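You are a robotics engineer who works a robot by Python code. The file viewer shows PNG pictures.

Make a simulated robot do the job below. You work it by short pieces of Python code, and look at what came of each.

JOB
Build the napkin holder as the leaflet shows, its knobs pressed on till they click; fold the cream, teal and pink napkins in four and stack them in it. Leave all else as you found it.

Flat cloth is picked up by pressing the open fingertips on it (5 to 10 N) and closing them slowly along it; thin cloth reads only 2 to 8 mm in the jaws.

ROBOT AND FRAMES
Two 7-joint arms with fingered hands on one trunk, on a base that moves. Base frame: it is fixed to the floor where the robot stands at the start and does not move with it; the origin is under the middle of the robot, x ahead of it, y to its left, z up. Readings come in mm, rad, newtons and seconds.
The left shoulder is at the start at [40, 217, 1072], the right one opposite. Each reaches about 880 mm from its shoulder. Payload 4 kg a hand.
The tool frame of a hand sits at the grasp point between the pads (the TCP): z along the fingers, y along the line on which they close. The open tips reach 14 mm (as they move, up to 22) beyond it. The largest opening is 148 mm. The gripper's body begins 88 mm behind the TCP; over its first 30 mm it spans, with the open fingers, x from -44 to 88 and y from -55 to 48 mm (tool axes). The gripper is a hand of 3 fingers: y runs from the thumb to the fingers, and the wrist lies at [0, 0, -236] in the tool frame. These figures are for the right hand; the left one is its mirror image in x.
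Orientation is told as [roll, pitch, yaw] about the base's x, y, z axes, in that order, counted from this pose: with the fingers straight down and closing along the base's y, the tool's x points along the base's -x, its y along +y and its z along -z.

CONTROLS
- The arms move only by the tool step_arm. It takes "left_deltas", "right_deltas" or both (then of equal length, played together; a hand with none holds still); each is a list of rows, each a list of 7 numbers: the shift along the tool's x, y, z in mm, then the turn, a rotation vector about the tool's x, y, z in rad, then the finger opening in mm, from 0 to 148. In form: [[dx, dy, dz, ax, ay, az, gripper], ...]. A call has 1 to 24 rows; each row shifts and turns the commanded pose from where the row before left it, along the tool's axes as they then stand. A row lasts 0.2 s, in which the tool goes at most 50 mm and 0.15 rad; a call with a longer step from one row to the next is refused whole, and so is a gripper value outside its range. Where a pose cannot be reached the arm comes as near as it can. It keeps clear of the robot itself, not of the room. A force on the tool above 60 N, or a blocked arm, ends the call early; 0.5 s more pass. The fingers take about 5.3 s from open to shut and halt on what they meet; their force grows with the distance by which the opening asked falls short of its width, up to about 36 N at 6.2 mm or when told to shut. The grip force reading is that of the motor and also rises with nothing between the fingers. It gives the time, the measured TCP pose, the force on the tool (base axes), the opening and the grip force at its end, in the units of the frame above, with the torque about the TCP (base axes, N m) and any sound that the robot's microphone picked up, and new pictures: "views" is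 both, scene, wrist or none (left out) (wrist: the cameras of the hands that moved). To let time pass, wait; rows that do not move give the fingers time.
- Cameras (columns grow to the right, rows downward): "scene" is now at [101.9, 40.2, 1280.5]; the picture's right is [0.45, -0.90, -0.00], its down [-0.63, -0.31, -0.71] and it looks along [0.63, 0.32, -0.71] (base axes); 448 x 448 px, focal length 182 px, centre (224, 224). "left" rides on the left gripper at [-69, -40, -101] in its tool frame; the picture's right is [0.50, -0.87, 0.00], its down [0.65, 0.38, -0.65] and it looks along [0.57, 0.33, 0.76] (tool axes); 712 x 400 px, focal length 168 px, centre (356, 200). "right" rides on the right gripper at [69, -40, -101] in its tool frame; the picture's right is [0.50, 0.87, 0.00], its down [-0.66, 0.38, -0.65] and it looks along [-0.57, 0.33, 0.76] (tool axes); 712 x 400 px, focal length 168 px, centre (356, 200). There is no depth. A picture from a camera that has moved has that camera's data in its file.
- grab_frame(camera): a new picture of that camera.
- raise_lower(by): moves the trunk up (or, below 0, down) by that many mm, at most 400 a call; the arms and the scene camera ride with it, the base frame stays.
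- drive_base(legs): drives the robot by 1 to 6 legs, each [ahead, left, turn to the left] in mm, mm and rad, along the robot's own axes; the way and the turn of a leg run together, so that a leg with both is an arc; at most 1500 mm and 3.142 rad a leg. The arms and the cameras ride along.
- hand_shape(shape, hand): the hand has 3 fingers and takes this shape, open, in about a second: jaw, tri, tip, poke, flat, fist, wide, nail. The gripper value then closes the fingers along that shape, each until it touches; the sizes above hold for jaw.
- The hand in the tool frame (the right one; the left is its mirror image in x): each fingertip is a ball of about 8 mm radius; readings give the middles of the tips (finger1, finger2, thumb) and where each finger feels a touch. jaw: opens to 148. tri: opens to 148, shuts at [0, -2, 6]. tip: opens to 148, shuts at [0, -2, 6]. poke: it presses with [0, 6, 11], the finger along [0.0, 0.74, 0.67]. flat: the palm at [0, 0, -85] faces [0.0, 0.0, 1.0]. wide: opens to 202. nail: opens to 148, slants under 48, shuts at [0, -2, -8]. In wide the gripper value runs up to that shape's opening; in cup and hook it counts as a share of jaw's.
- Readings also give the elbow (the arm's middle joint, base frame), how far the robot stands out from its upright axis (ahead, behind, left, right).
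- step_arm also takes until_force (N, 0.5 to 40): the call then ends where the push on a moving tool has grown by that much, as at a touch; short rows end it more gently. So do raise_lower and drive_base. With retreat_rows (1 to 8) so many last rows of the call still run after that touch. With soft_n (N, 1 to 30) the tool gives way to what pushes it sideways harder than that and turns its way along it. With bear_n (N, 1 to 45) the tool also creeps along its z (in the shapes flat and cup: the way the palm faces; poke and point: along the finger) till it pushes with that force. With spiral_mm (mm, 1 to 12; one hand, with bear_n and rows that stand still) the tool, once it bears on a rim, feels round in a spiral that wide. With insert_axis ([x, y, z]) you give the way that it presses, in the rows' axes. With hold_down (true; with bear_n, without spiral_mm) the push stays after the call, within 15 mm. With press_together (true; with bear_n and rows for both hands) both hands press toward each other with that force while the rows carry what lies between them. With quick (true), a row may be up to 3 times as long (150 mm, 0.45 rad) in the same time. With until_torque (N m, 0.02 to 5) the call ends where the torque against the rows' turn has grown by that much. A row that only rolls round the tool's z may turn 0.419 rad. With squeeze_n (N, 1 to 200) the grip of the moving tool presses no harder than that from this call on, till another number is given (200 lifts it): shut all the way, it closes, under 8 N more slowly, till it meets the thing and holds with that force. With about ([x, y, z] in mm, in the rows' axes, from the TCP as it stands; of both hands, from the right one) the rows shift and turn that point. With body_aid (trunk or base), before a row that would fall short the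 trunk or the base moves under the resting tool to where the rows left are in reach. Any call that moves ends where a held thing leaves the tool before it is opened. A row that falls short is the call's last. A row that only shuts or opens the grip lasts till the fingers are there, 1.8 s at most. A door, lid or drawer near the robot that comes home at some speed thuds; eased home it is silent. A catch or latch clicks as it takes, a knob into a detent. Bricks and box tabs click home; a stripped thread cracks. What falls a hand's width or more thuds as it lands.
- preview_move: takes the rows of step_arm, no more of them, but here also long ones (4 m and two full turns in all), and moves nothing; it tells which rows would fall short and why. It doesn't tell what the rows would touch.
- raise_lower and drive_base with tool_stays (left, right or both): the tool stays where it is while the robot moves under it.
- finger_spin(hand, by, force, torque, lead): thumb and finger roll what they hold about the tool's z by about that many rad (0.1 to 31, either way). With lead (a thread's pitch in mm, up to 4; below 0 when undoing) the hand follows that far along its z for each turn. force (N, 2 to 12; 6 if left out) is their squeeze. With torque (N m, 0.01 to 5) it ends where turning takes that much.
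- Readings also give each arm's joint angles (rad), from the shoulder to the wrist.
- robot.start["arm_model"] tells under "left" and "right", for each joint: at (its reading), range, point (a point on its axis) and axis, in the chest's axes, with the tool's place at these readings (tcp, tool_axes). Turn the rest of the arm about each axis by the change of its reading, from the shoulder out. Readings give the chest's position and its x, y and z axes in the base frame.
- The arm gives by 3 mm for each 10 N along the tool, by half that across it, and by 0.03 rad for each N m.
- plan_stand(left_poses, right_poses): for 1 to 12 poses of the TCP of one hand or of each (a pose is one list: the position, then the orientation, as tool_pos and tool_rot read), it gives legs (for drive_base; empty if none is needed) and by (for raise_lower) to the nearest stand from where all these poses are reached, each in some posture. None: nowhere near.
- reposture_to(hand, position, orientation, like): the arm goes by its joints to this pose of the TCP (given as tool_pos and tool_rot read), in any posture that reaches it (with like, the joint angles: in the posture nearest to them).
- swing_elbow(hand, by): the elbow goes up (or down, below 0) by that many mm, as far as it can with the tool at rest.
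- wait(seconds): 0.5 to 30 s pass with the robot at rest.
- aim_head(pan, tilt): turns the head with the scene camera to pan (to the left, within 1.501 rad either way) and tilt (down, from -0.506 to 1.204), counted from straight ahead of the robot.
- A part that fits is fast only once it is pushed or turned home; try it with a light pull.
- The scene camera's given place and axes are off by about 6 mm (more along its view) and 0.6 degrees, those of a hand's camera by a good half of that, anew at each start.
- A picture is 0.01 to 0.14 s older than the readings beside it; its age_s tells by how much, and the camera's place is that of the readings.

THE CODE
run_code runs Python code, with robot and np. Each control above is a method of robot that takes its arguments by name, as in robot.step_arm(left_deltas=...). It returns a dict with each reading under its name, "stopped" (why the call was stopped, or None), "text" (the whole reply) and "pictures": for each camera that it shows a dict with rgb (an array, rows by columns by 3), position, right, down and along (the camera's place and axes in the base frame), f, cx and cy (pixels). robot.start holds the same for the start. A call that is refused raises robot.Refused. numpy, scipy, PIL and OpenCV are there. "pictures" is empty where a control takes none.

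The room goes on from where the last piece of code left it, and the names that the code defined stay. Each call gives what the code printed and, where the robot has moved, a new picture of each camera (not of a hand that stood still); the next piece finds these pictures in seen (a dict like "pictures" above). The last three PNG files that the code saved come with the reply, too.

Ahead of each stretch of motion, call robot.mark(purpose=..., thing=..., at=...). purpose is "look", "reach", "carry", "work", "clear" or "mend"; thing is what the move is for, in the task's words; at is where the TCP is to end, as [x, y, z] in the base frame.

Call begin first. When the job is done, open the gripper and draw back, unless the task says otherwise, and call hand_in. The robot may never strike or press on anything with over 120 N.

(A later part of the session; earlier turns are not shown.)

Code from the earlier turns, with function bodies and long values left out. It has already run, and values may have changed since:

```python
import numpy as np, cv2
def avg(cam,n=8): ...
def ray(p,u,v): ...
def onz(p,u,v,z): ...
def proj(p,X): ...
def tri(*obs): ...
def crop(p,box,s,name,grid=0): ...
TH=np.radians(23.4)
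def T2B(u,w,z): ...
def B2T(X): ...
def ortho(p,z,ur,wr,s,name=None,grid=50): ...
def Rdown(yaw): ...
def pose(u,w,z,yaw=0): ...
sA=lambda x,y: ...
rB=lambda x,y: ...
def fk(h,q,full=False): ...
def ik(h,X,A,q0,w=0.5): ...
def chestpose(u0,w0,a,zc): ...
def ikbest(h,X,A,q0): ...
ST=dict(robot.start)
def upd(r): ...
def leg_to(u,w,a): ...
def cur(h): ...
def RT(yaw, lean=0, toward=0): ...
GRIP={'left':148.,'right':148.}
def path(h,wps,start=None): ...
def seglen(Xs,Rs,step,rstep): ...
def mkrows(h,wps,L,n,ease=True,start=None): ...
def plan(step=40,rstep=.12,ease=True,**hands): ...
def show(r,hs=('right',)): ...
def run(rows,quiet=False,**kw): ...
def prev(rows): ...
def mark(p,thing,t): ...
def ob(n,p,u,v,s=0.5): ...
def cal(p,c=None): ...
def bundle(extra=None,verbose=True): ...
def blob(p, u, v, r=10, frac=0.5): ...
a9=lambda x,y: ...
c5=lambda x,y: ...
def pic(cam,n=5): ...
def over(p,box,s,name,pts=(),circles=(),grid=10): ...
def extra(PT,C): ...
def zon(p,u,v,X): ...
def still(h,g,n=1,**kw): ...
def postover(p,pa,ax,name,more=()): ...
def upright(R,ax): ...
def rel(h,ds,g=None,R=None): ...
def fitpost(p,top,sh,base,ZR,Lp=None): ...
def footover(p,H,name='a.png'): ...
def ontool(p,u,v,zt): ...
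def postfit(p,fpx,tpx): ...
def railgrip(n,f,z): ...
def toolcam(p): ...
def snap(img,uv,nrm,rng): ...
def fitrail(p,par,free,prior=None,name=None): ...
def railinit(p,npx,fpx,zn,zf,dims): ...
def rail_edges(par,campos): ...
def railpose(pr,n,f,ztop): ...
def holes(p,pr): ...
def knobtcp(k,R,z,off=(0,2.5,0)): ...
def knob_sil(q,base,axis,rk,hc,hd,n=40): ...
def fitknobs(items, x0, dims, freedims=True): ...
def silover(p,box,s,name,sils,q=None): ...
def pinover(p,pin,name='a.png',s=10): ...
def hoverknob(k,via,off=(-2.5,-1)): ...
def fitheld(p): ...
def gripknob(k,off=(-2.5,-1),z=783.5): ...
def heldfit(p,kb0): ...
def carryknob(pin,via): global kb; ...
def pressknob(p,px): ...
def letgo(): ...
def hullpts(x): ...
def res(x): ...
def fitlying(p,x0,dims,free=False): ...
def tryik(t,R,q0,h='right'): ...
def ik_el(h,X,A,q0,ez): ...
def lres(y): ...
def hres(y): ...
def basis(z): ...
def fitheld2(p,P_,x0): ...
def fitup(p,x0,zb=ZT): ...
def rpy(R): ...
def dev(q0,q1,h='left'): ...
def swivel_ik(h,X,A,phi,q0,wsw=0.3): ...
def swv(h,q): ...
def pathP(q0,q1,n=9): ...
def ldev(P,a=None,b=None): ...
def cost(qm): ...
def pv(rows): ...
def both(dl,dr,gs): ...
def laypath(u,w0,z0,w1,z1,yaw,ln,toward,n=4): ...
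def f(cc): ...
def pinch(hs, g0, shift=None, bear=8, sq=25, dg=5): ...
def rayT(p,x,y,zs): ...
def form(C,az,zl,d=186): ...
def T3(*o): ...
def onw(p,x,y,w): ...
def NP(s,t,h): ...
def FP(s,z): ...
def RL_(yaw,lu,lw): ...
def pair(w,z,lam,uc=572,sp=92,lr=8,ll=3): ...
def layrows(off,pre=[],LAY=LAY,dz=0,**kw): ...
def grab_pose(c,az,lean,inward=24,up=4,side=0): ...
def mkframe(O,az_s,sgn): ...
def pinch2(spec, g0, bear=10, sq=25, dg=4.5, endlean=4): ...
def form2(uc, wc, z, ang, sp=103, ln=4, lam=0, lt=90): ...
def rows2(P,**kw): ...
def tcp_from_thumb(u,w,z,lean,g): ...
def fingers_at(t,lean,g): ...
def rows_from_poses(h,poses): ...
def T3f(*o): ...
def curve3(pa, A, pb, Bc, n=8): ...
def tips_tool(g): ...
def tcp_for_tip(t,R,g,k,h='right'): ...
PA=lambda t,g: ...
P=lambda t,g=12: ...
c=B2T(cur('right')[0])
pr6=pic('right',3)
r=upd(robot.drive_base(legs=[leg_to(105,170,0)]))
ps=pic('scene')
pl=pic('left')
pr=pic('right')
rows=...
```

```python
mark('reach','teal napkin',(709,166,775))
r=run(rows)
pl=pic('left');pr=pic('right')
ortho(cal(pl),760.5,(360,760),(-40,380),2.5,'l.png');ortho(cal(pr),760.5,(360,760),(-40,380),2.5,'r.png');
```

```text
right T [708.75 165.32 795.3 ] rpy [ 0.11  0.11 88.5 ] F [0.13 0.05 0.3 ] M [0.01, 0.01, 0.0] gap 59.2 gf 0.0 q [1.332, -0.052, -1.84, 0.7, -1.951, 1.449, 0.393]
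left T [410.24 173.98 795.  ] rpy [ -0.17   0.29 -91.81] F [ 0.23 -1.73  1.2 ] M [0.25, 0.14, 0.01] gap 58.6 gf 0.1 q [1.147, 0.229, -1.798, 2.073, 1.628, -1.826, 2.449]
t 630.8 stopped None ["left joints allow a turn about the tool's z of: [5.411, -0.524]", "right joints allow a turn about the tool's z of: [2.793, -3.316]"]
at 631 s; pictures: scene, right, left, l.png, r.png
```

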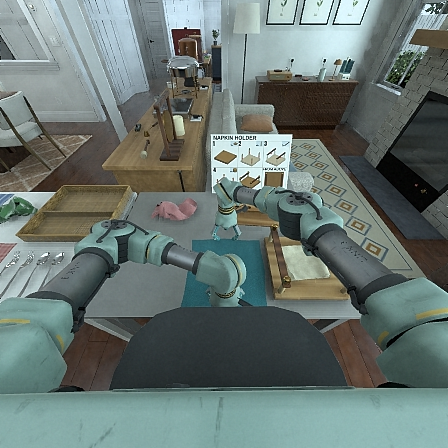

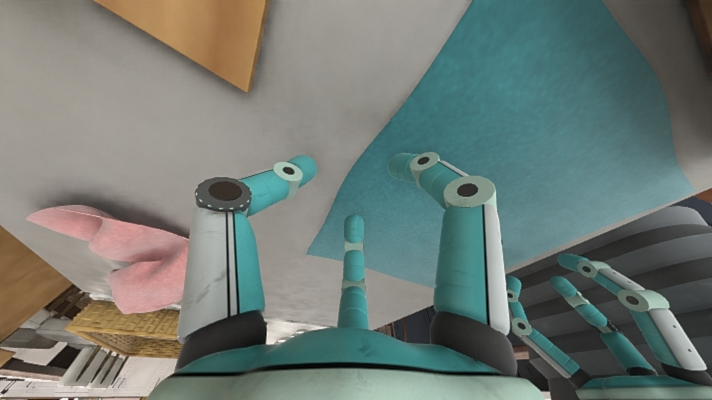

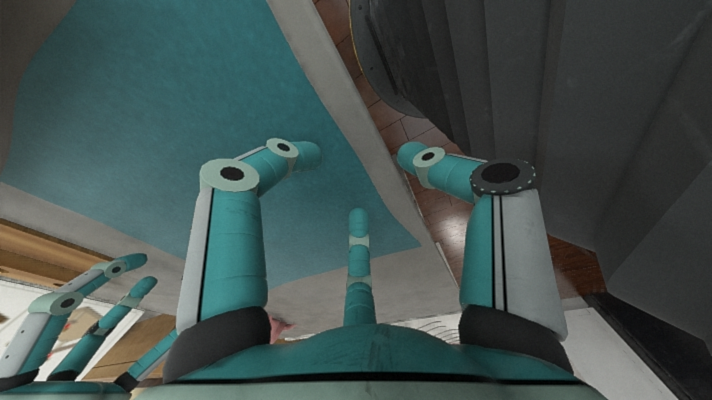

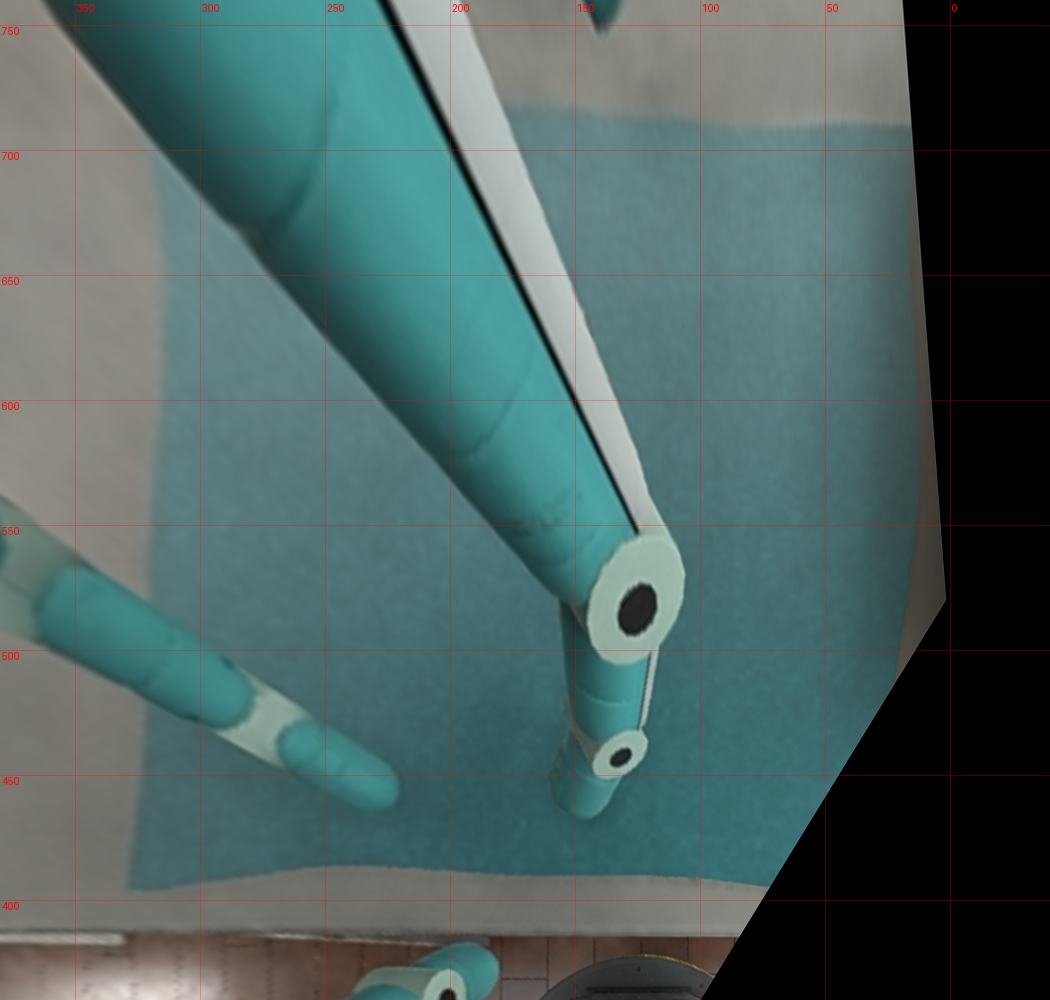

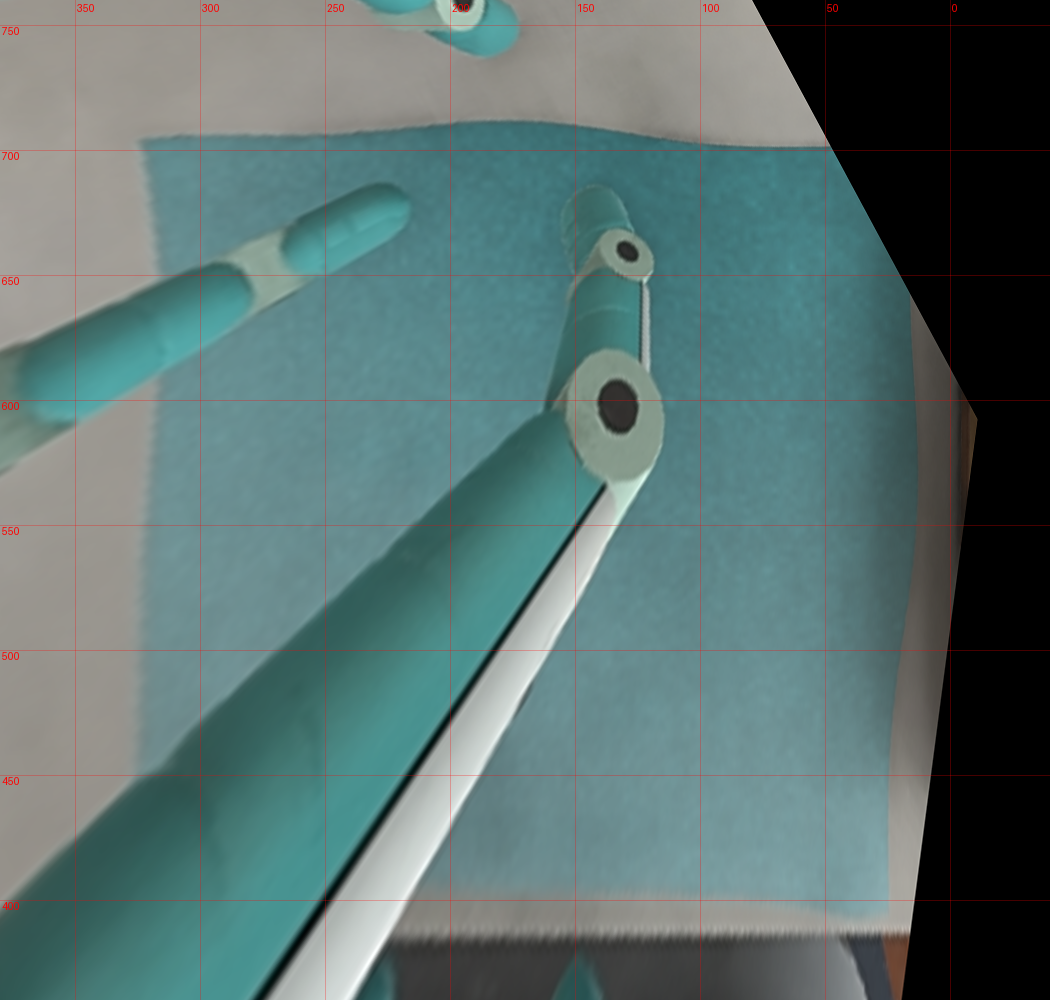

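```python
r=run(plan(right=[((709,166,776),RT(88.3),60)],left=[((411,175.5,776),RT(268.3),60)],step=7),until_force=5,quiet=True)
mark('work','teal napkin',(693,166,774))
r=pinch2({'right':16,'left':16},60,bear=10)
pl=pic('left');pr=pic('right');ps=pic('scene')
crop(pl,(200,60,520,300),3,'l.png',20);crop(pr,(200,60,520,300),3,'r.png',20)
ortho(cal(ps),762,(360,760),(-40,380),2.5,'s.png');
```

```text
pressed {'right': 10.1, 'left': 12.0} [array([709.4 , 165.58, 774.8 ]), array([411.38, 175.12, 775.6 ])]
right T [694.9 166.3 770.6] rpy [ 3.21 -0.11 87.98] F [ 4.46 -0.51 11.3 ] M [0.16, -0.04, -0.02] gap 17.0 gf 24.8 q [1.264, -0.122, -1.836, 0.506, -1.909, 1.468, 0.262]
left T [410.99 174.97 775.5 ] rpy [  1.49  -0.23 -91.98] F [-27.51   3.41   9.5 ] M [0.01, 0.77, 0.02] gap 22.1 gf 24.6 q [1.082, 0.241, -1.794, 2.035, 1.539, -1.82, 2.405]
t 636.7 stopped None ['left_touch: [-, -, [3.9, -26.1, 14.7]]', 'right_touch: [-, -, [-0.7, -7.5, 9.3]]', "left joints allow a turn about the tool's z of: [5.411, -0.524]", "right joints allow a turn about the tool's z of: [2.793, -3.142]"]
[[[6.9, 4.2, 0.4], [-6.4, 2.2, 1.6], [-0.5, -7.4, 1.1]], [[-7.4, -3.9, -2.7], [6.7, -3.9, -1.7], [-0.5, -24.4, 7.2]]]
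at 639 s; pictures: scene, right, left, l.png, r.png, s.png
```

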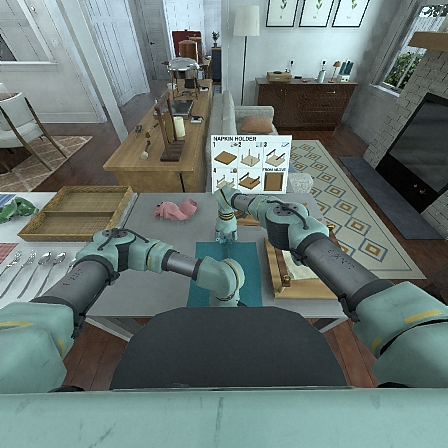

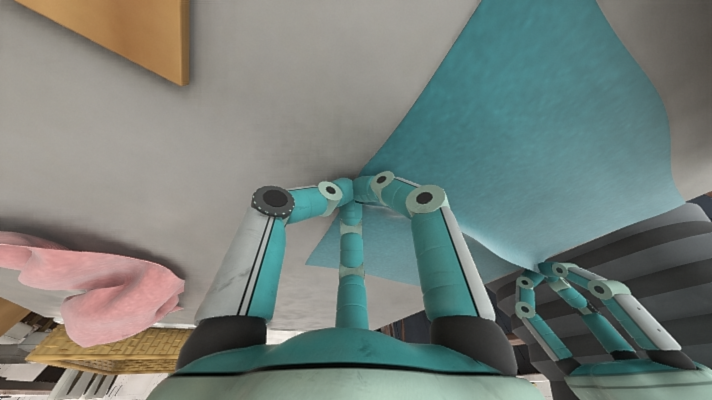

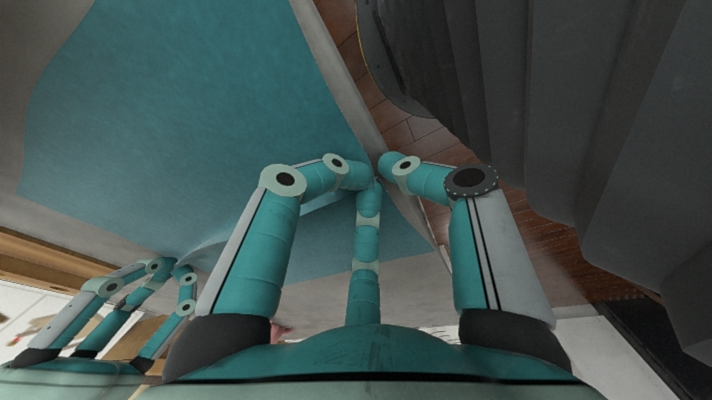

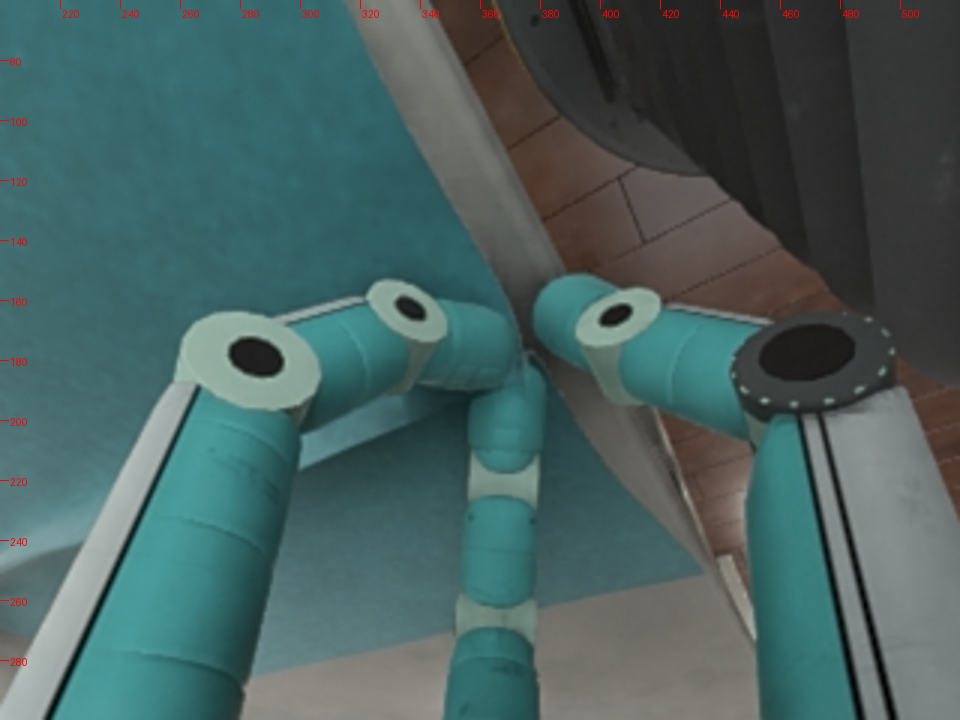

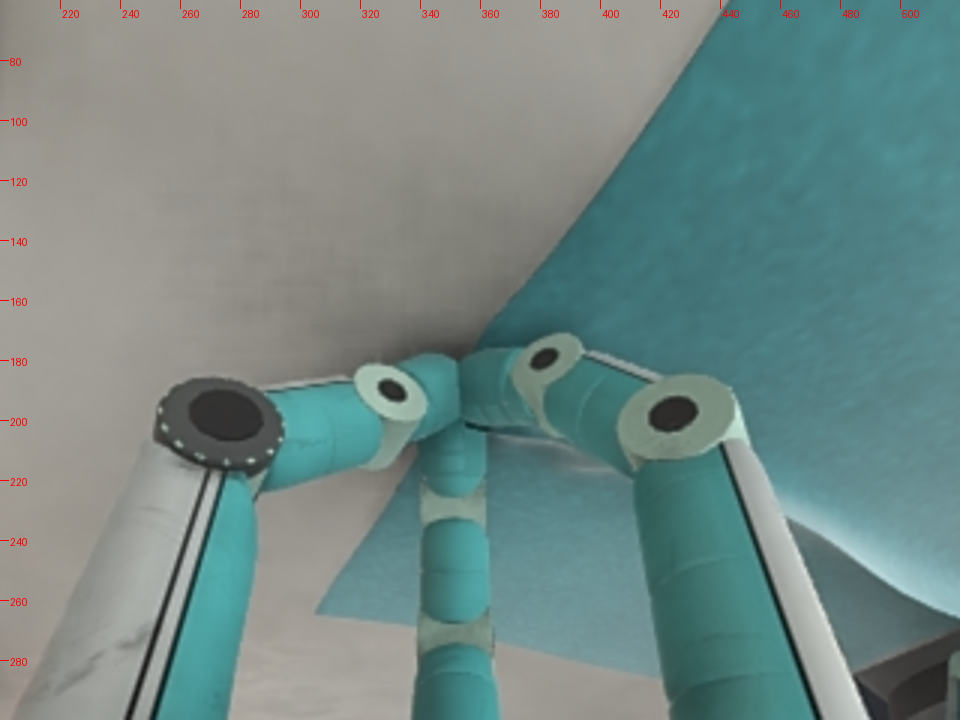

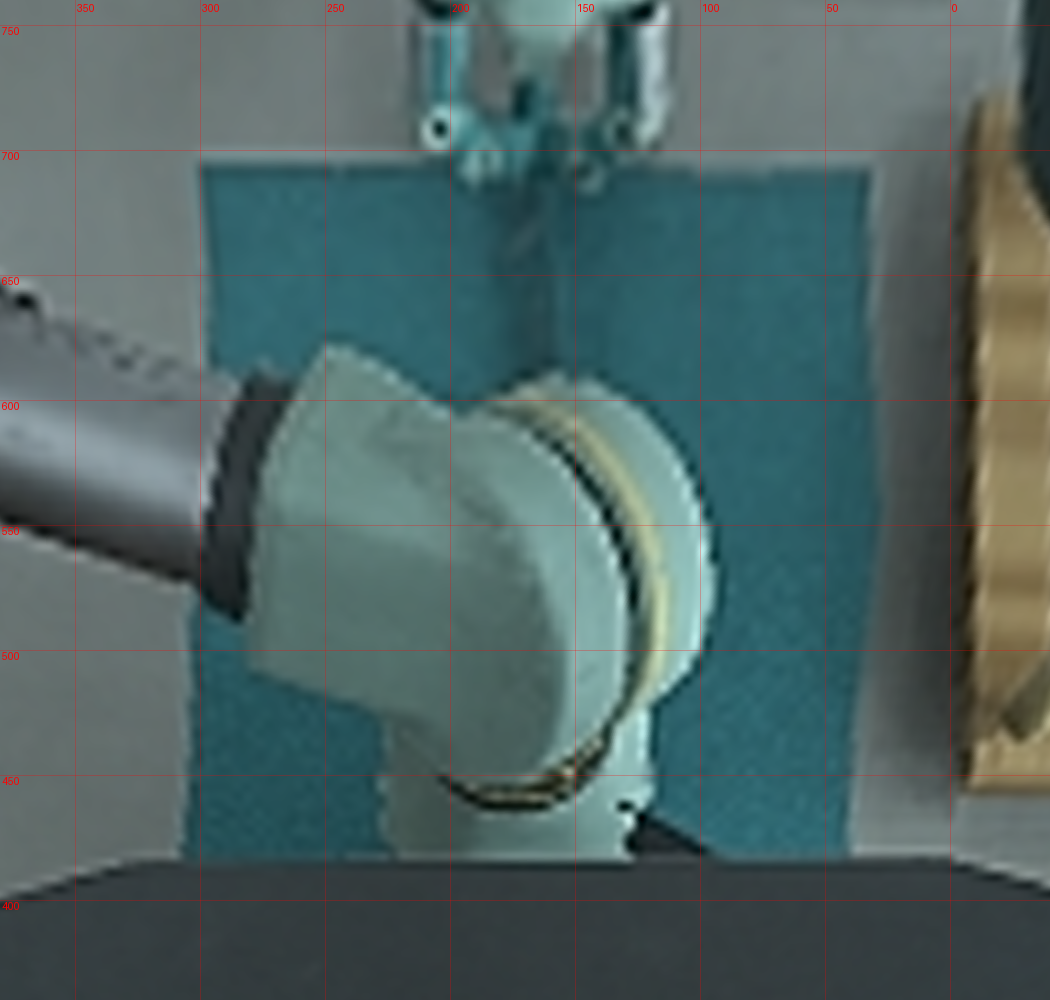

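```python
rows={**rel('left',[(-7,0,1.5),(-4,0,3),(0,0,4),(0,0,5),(0,0,7),(0,0,8)],0),**rel('right',[(0,0,1.5),(0,0,3),(0,0,4),(-1,0,5),(-1,0,7),(-1,0,8)],0)}
r=run(rows,squeeze_n=25);print([ST[h+'_fingertips'] for h in ('right','left')])
pl=pic('left');pr=pic('right');ps=pic('scene')
crop(pl,(200,60,520,300),3,'l.png',20);crop(pr,(200,60,520,300),3,'r.png',20)
ortho(cal(ps),762,(360,760),(-40,380),2.5,'s.png');
```

```text
left T [415.28 175.07 788.4 ] rpy [  4.13  -0.17 -91.7 ] F [ 0.64 -1.8   1.5 ] M [0.21, 0.23, 0.01] gap 15.4 gf 25.4 q [1.115, 0.234, -1.812, 2.094, 1.534, -1.862, 2.494]
right T [691.82 166.   780.5 ] rpy [ 3.78 -0.11 88.1 ] F [-0.03 -0.32  0.  ] M [0.08, 0.02, -0.02] gap 8.6 gf 0.1 q [1.299, -0.07, -1.841, 0.651, -1.922, 1.48, 0.344]
t 642.6 stopped stopped in row 5 (right hand): the held thing left the tool; the commanded pose is now the measured one ["left joints allow a turn about the tool's z of: [5.411, -0.524]", "right joints allow a turn about the tool's z of: [2.793, -3.316]", 'stopped in row 5 (right hand): the held thing left the tool; the commanded pose is now the measured one']
[[[14.1, 8.2, 5.0], [-12.9, 6.7, 6.2], [-0.7, -6.8, 5.6]], [[-6.6, -0.2, 0.3], [5.9, -0.6, 0.1], [0.0, -9.7, 3.8]]]
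at 643 s; pictures: scene, right, left, l.png, r.png, s.png
```

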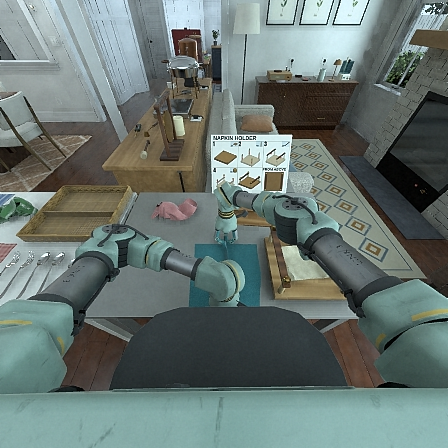

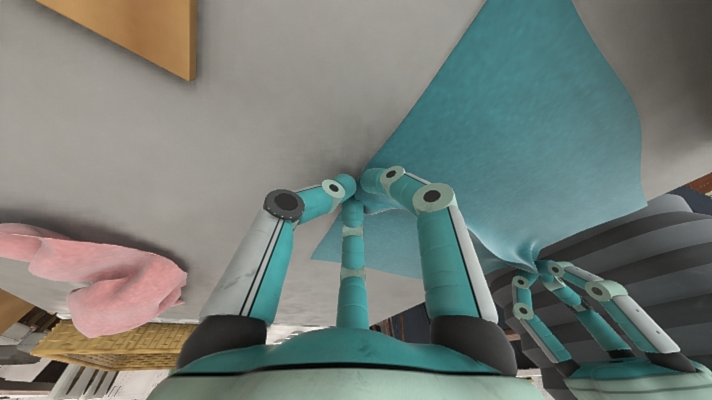

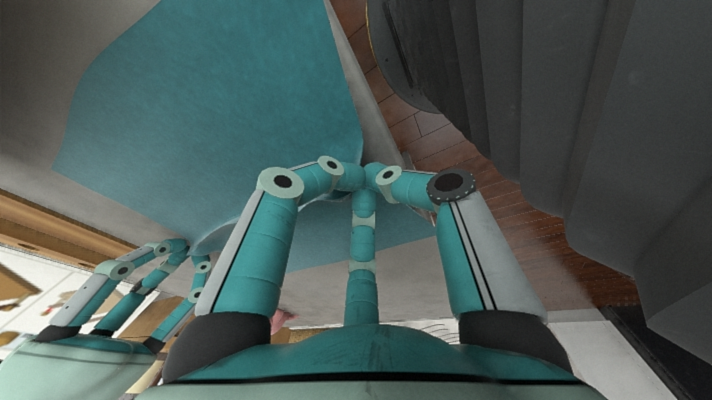

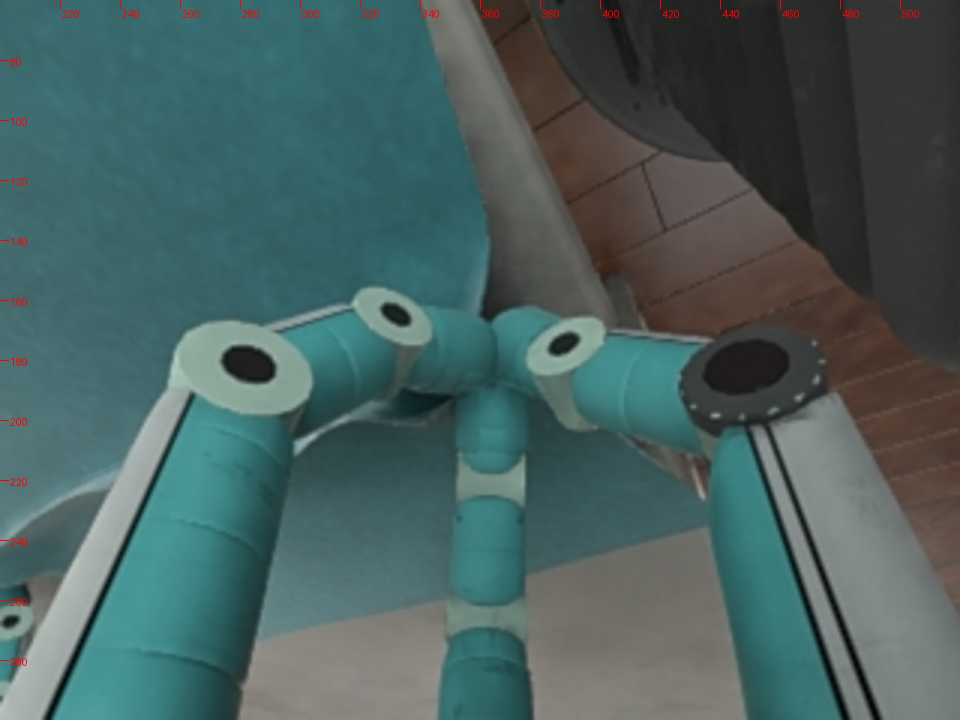

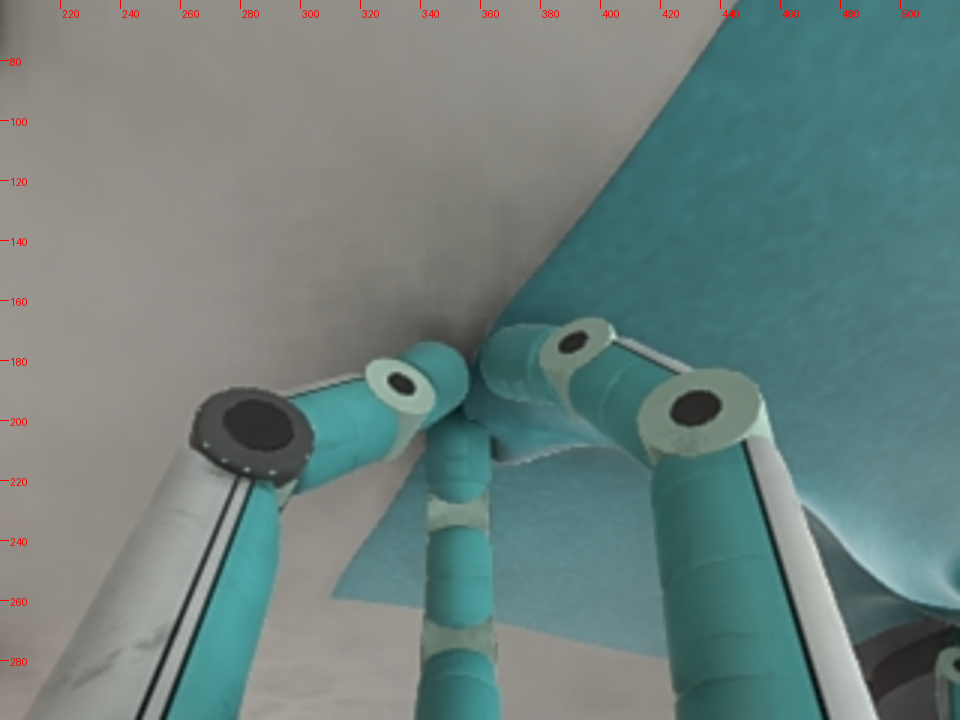

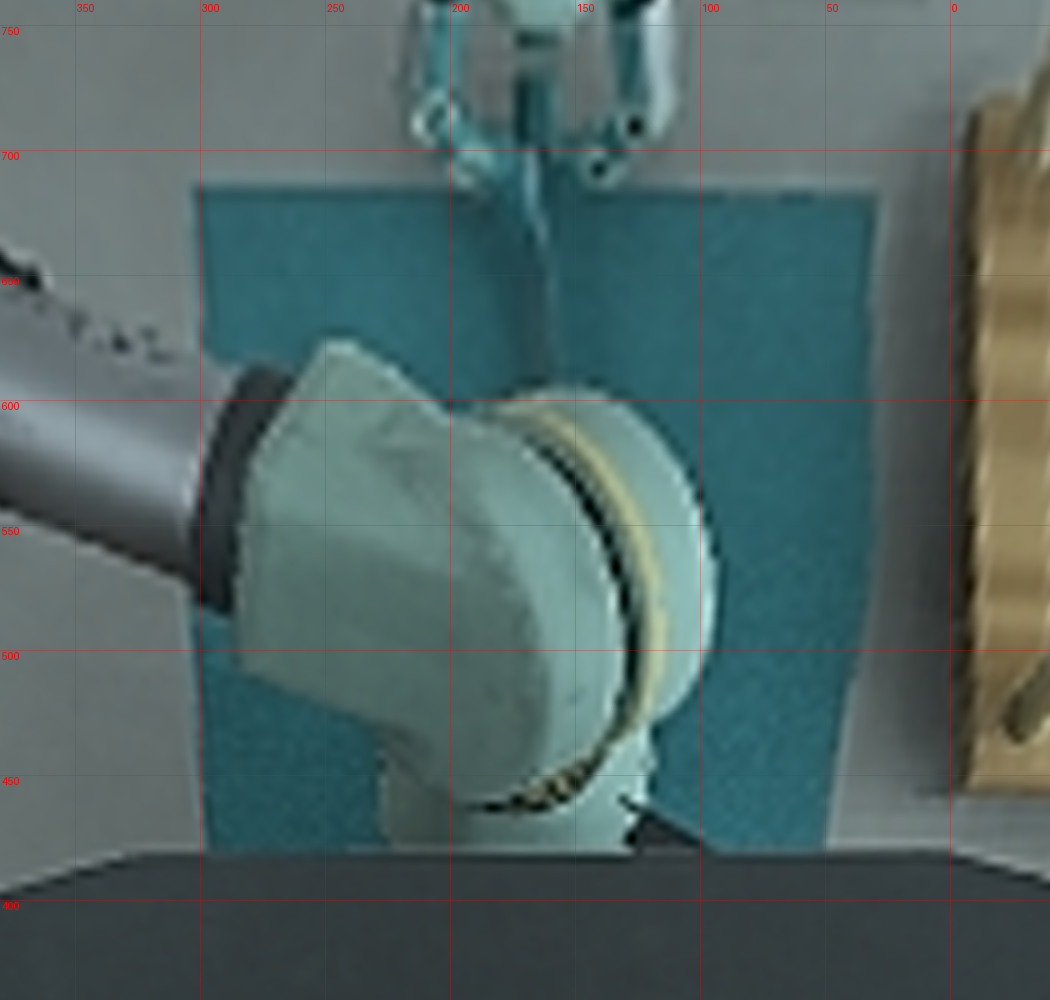

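```python
GRIP['right']=9
mark('mend','teal napkin',(664,165,774))
r=run(plan(right=[((688,165.5,785),RT(88.3,2,180),40),((675,165,784),RT(88.3),40),((674,165,777),RT(88.3),40)],step=3.5,ease=False),quiet=True)
pa=pic('right',2)
r=pinch2({'right':11},40,bear=9)
pr=pic('right');ps=pic('scene')
crop(pa,(200,60,520,300),3,'l.png',20);crop(pr,(200,60,520,300),3,'r.png',20)
ortho(cal(ps),762,(360,760),(-40,380),2.5,'s.png');
```

```text
pressed {'right': 9.6} [array([673.12, 164.83, 774.7 ])]
right T [664.96 165.09 770.9 ] rpy [ 3.5  -0.17 88.27] F [ 2.1  -1.45  9.1 ] M [0.15, -0.08, -0.01] gap 18.6 gf 25.1 q [1.299, 0.016, -1.854, 0.885, -1.967, 1.433, 0.52]
t 648.0 stopped None ['right_touch: [-, -, [1.6, -8.4, 10.8]]', "right joints allow a turn about the tool's z of: [2.618, -3.491]"]
[[[7.1, 2.6, 0.5], [-7.7, 3.0, 1.3], [-0.2, -7.9, 0.6]]]
at 648 s; pictures: scene, right, l.png, r.png, s.png
```

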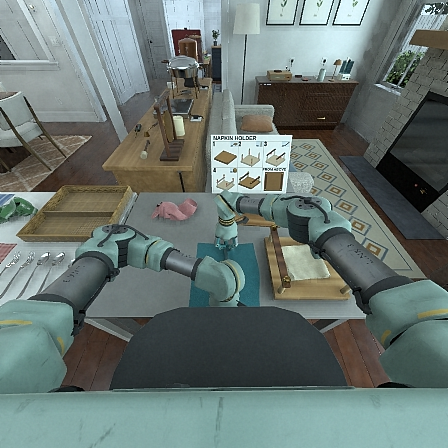

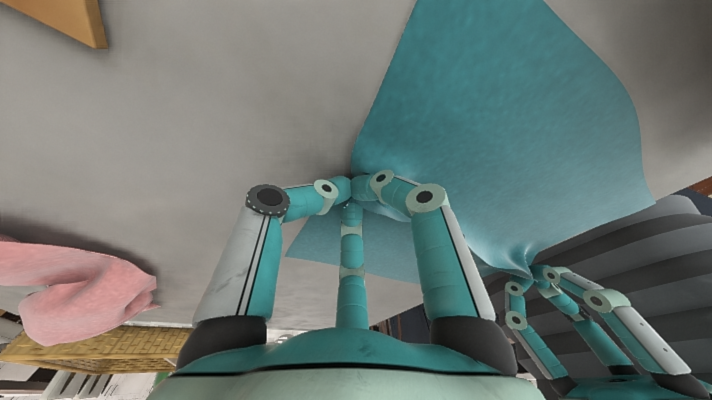

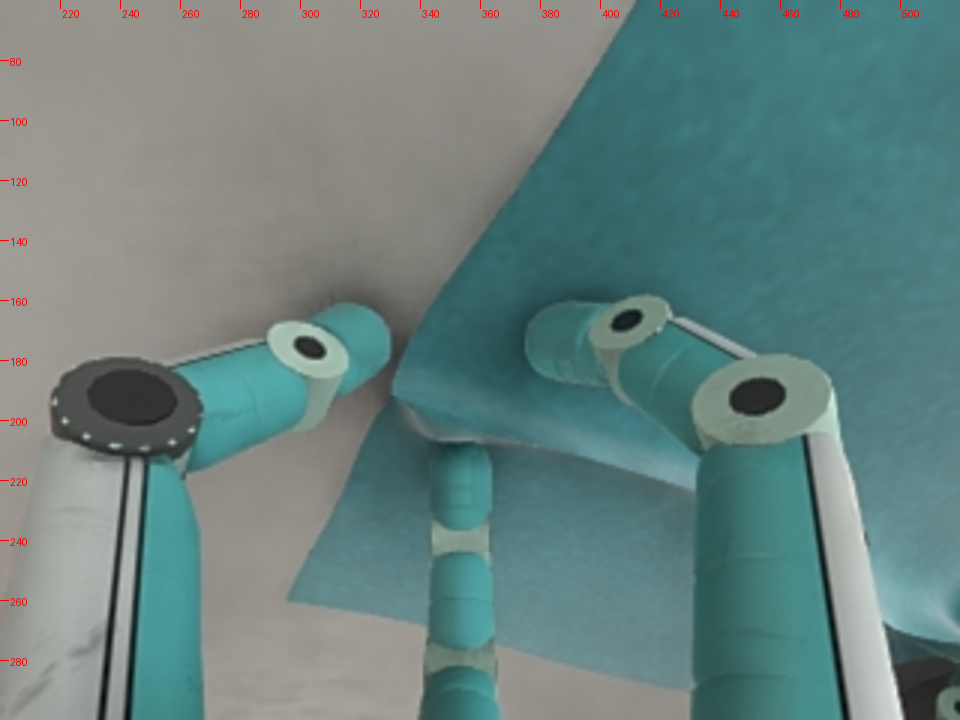

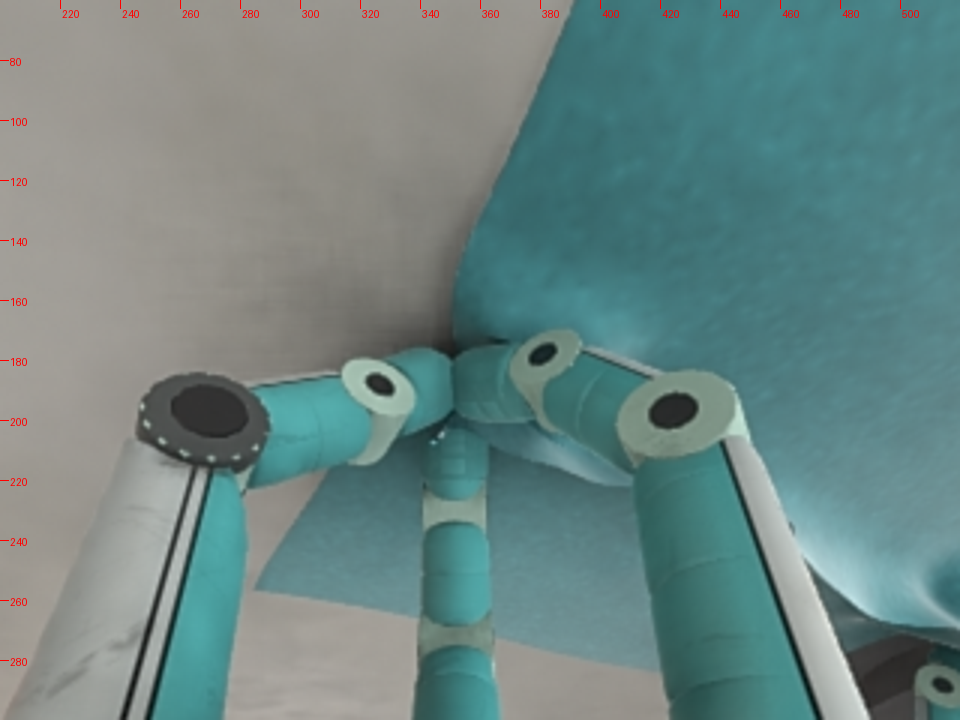

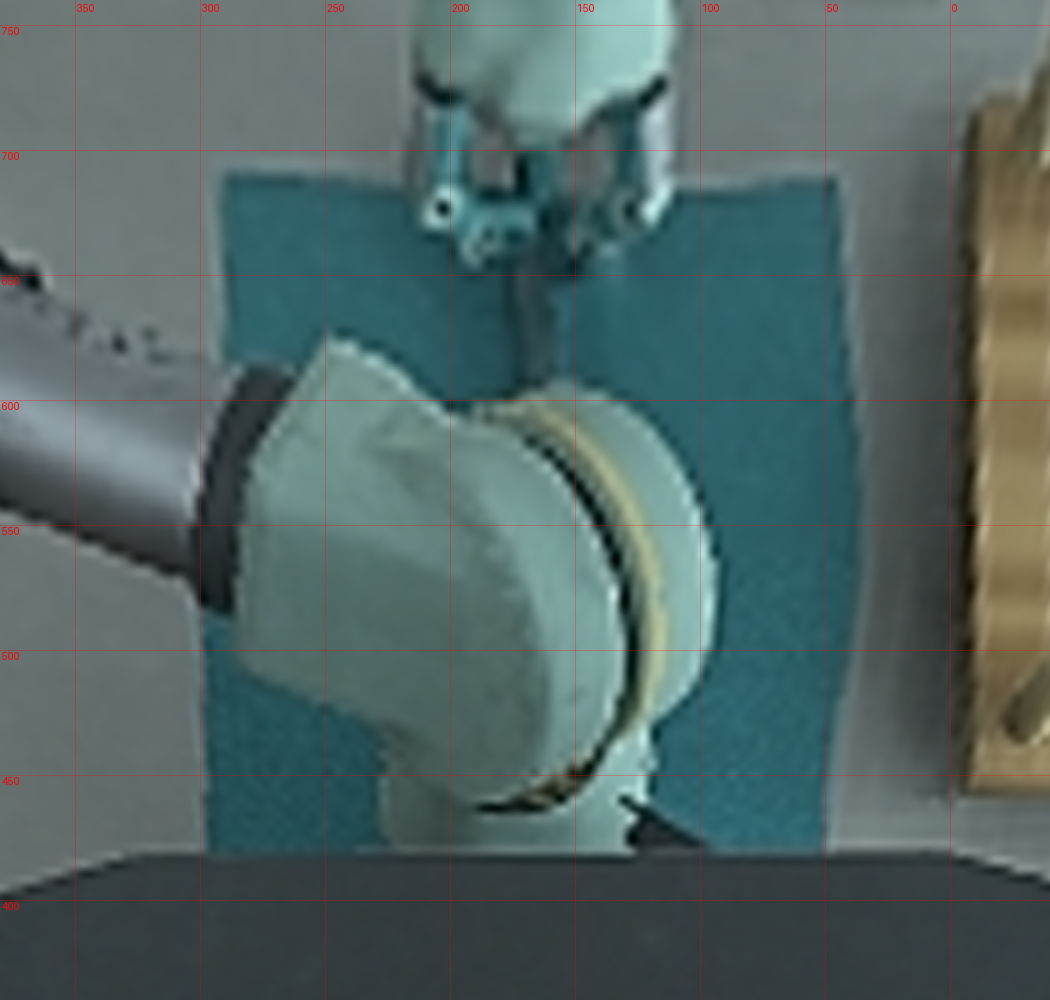

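```python
mark('work','teal napkin',(636,272,915))
Rr=RL_(89,-4,0);Rl=RL_(269,4,0)
rows=plan(right=[((664,165,792),Rr,0),((660,176,850),Rr,0),((646,222,900),Rr,0),((636,272,918),Rr,0)],
          left=[((415,175,795),Rl,0),((410,184,850),Rl,0),((396,226,900),Rl,0),((386,274,918),Rl,0)],step=16)
print(len(rows['left_deltas']));pv(rows)
r=run(rows,squeeze_n=25)
pl=pic('left');pr=pic('right');ps=pic('scene')
crop(ps,(140,190,290,320),7,'s.png',10)
```

```text
13
left hand would fall short: row 13 (row 13: joint 4 at its end (1 is at the shoulder); short by 13.0 mm and 0.0 rad; the last pose is in reach with the trunk moved by 50.0 mm; with body_aid the robot looks for a place from which the rows are in reach)
right T [635.07 272.28 913.4 ] rpy [ 4.58  0.17 89.07] F [-0.11 -0.5  -0.3 ] M [0.08, 0.0, -0.01] gap 16.3 gf 24.8 q [1.545, -0.155, -1.812, 0.965, -1.895, 1.676, 0.611]
left T [389.81 262.26 915.1 ] rpy [  3.5    0.4  -91.18] F [ 0.88 -1.25  1.8 ] M [0.12, 0.22, 0.04] gap 15.4 gf 24.8 q [1.449, 0.431, -1.765, 2.519, 1.861, -1.894, 2.69]
t 651.9 stopped None ['left hand out of reach, approached as far as the arm can: row 13 (row 13: joint 4 at its end (1 is at the shoulder); short by 13.0 mm and 0.0 rad)', "left joints allow a turn about the tool's z of: [6.109, -0.349]", "right joints allow a turn about the tool's z of: [2.443, -3.491]"]
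at 653 s; pictures: scene, right, left, s.png
```

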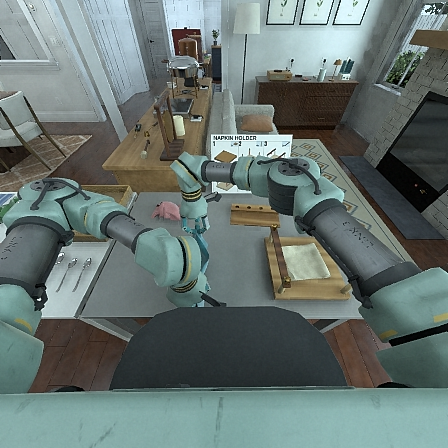

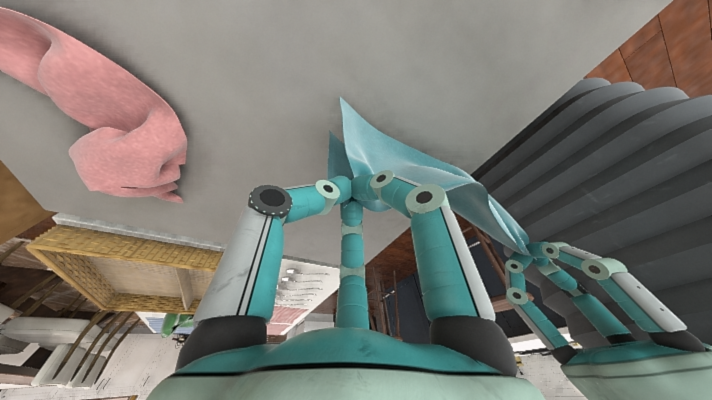

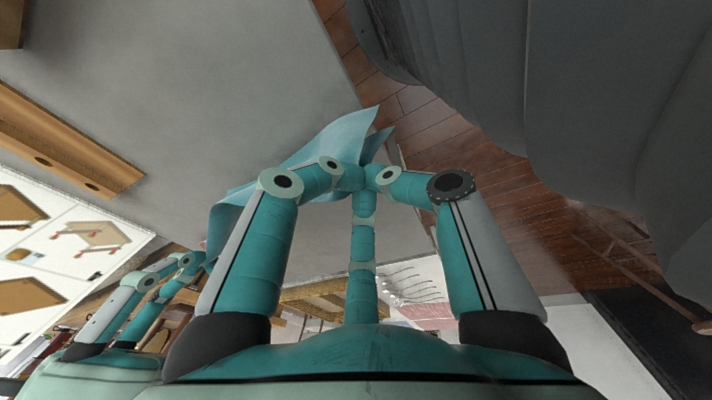

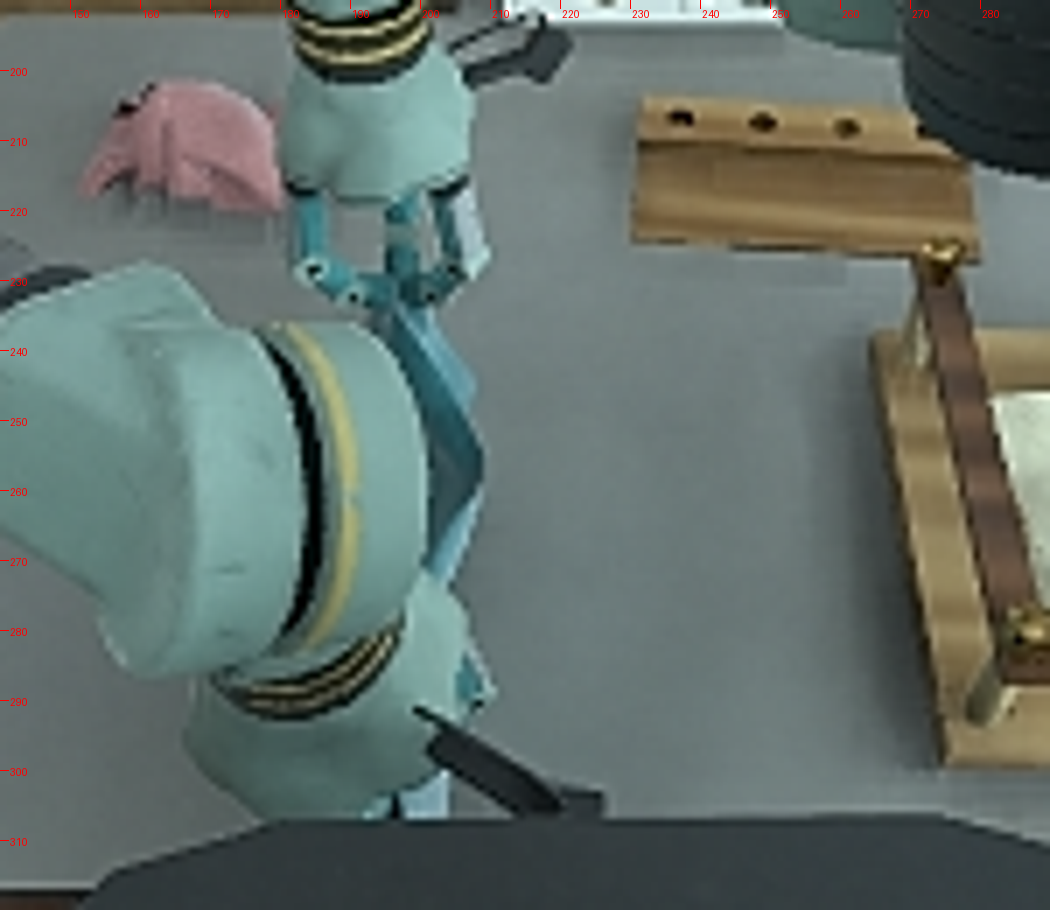

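```python
crop(pr,(300,70,560,290),5,'r.png',20);crop(pl,(180,80,420,290),5,'l.png',20)
print(r['text'][:900])
```

```text
clock: 651.9
left_tool_pos: [253.6, 395.5, 915.1]
left_tool_rot: [0.061, 0.007, -1.183]
left_contact_force: [1.3, -0.8, 1.8]
left_moment: [0.12, 0.22, 0.04]
left_finger_gap: 15.4
left_finger_force: 24.8
left_shape: jaw
left_fingertips: [[-6.6, -0.2, 0.3], [5.9, -0.6, 0.1], [0.0, -9.7, 3.8]]
left_joint angles: [1.449, 0.431, -1.765, 2.519, 1.861, -1.894, 2.69]
left_elbow: [242.0, 664.0, 1175.0]
left hand out of reach, approached as far as the arm can: row 13 (row 13: joint 4 at its end (1 is at the shoulder); short by 13.0 mm and 0.0 rad)
right_tool_pos: [474.7, 502.1, 913.4]
right_tool_rot: [0.08, 0.003, 1.963]
right_contact_force: [0.1, -0.5, -0.3]
right_moment: [0.08, 0.0, -0.01]
right_finger_gap: 16.3
right_finger_force: 24.8
right_shape: jaw
right_fingertips: [[6.6, 2.4, 1.6], [-8.5, 2.9, 1.9], [0.3, -8.2, 2.1]]
right_joint angles: [1.545, -0.155, -1.812, 0.965, -1.895, 1.676, 0.611]
at 653 s; pictures: r.png, l.png
```

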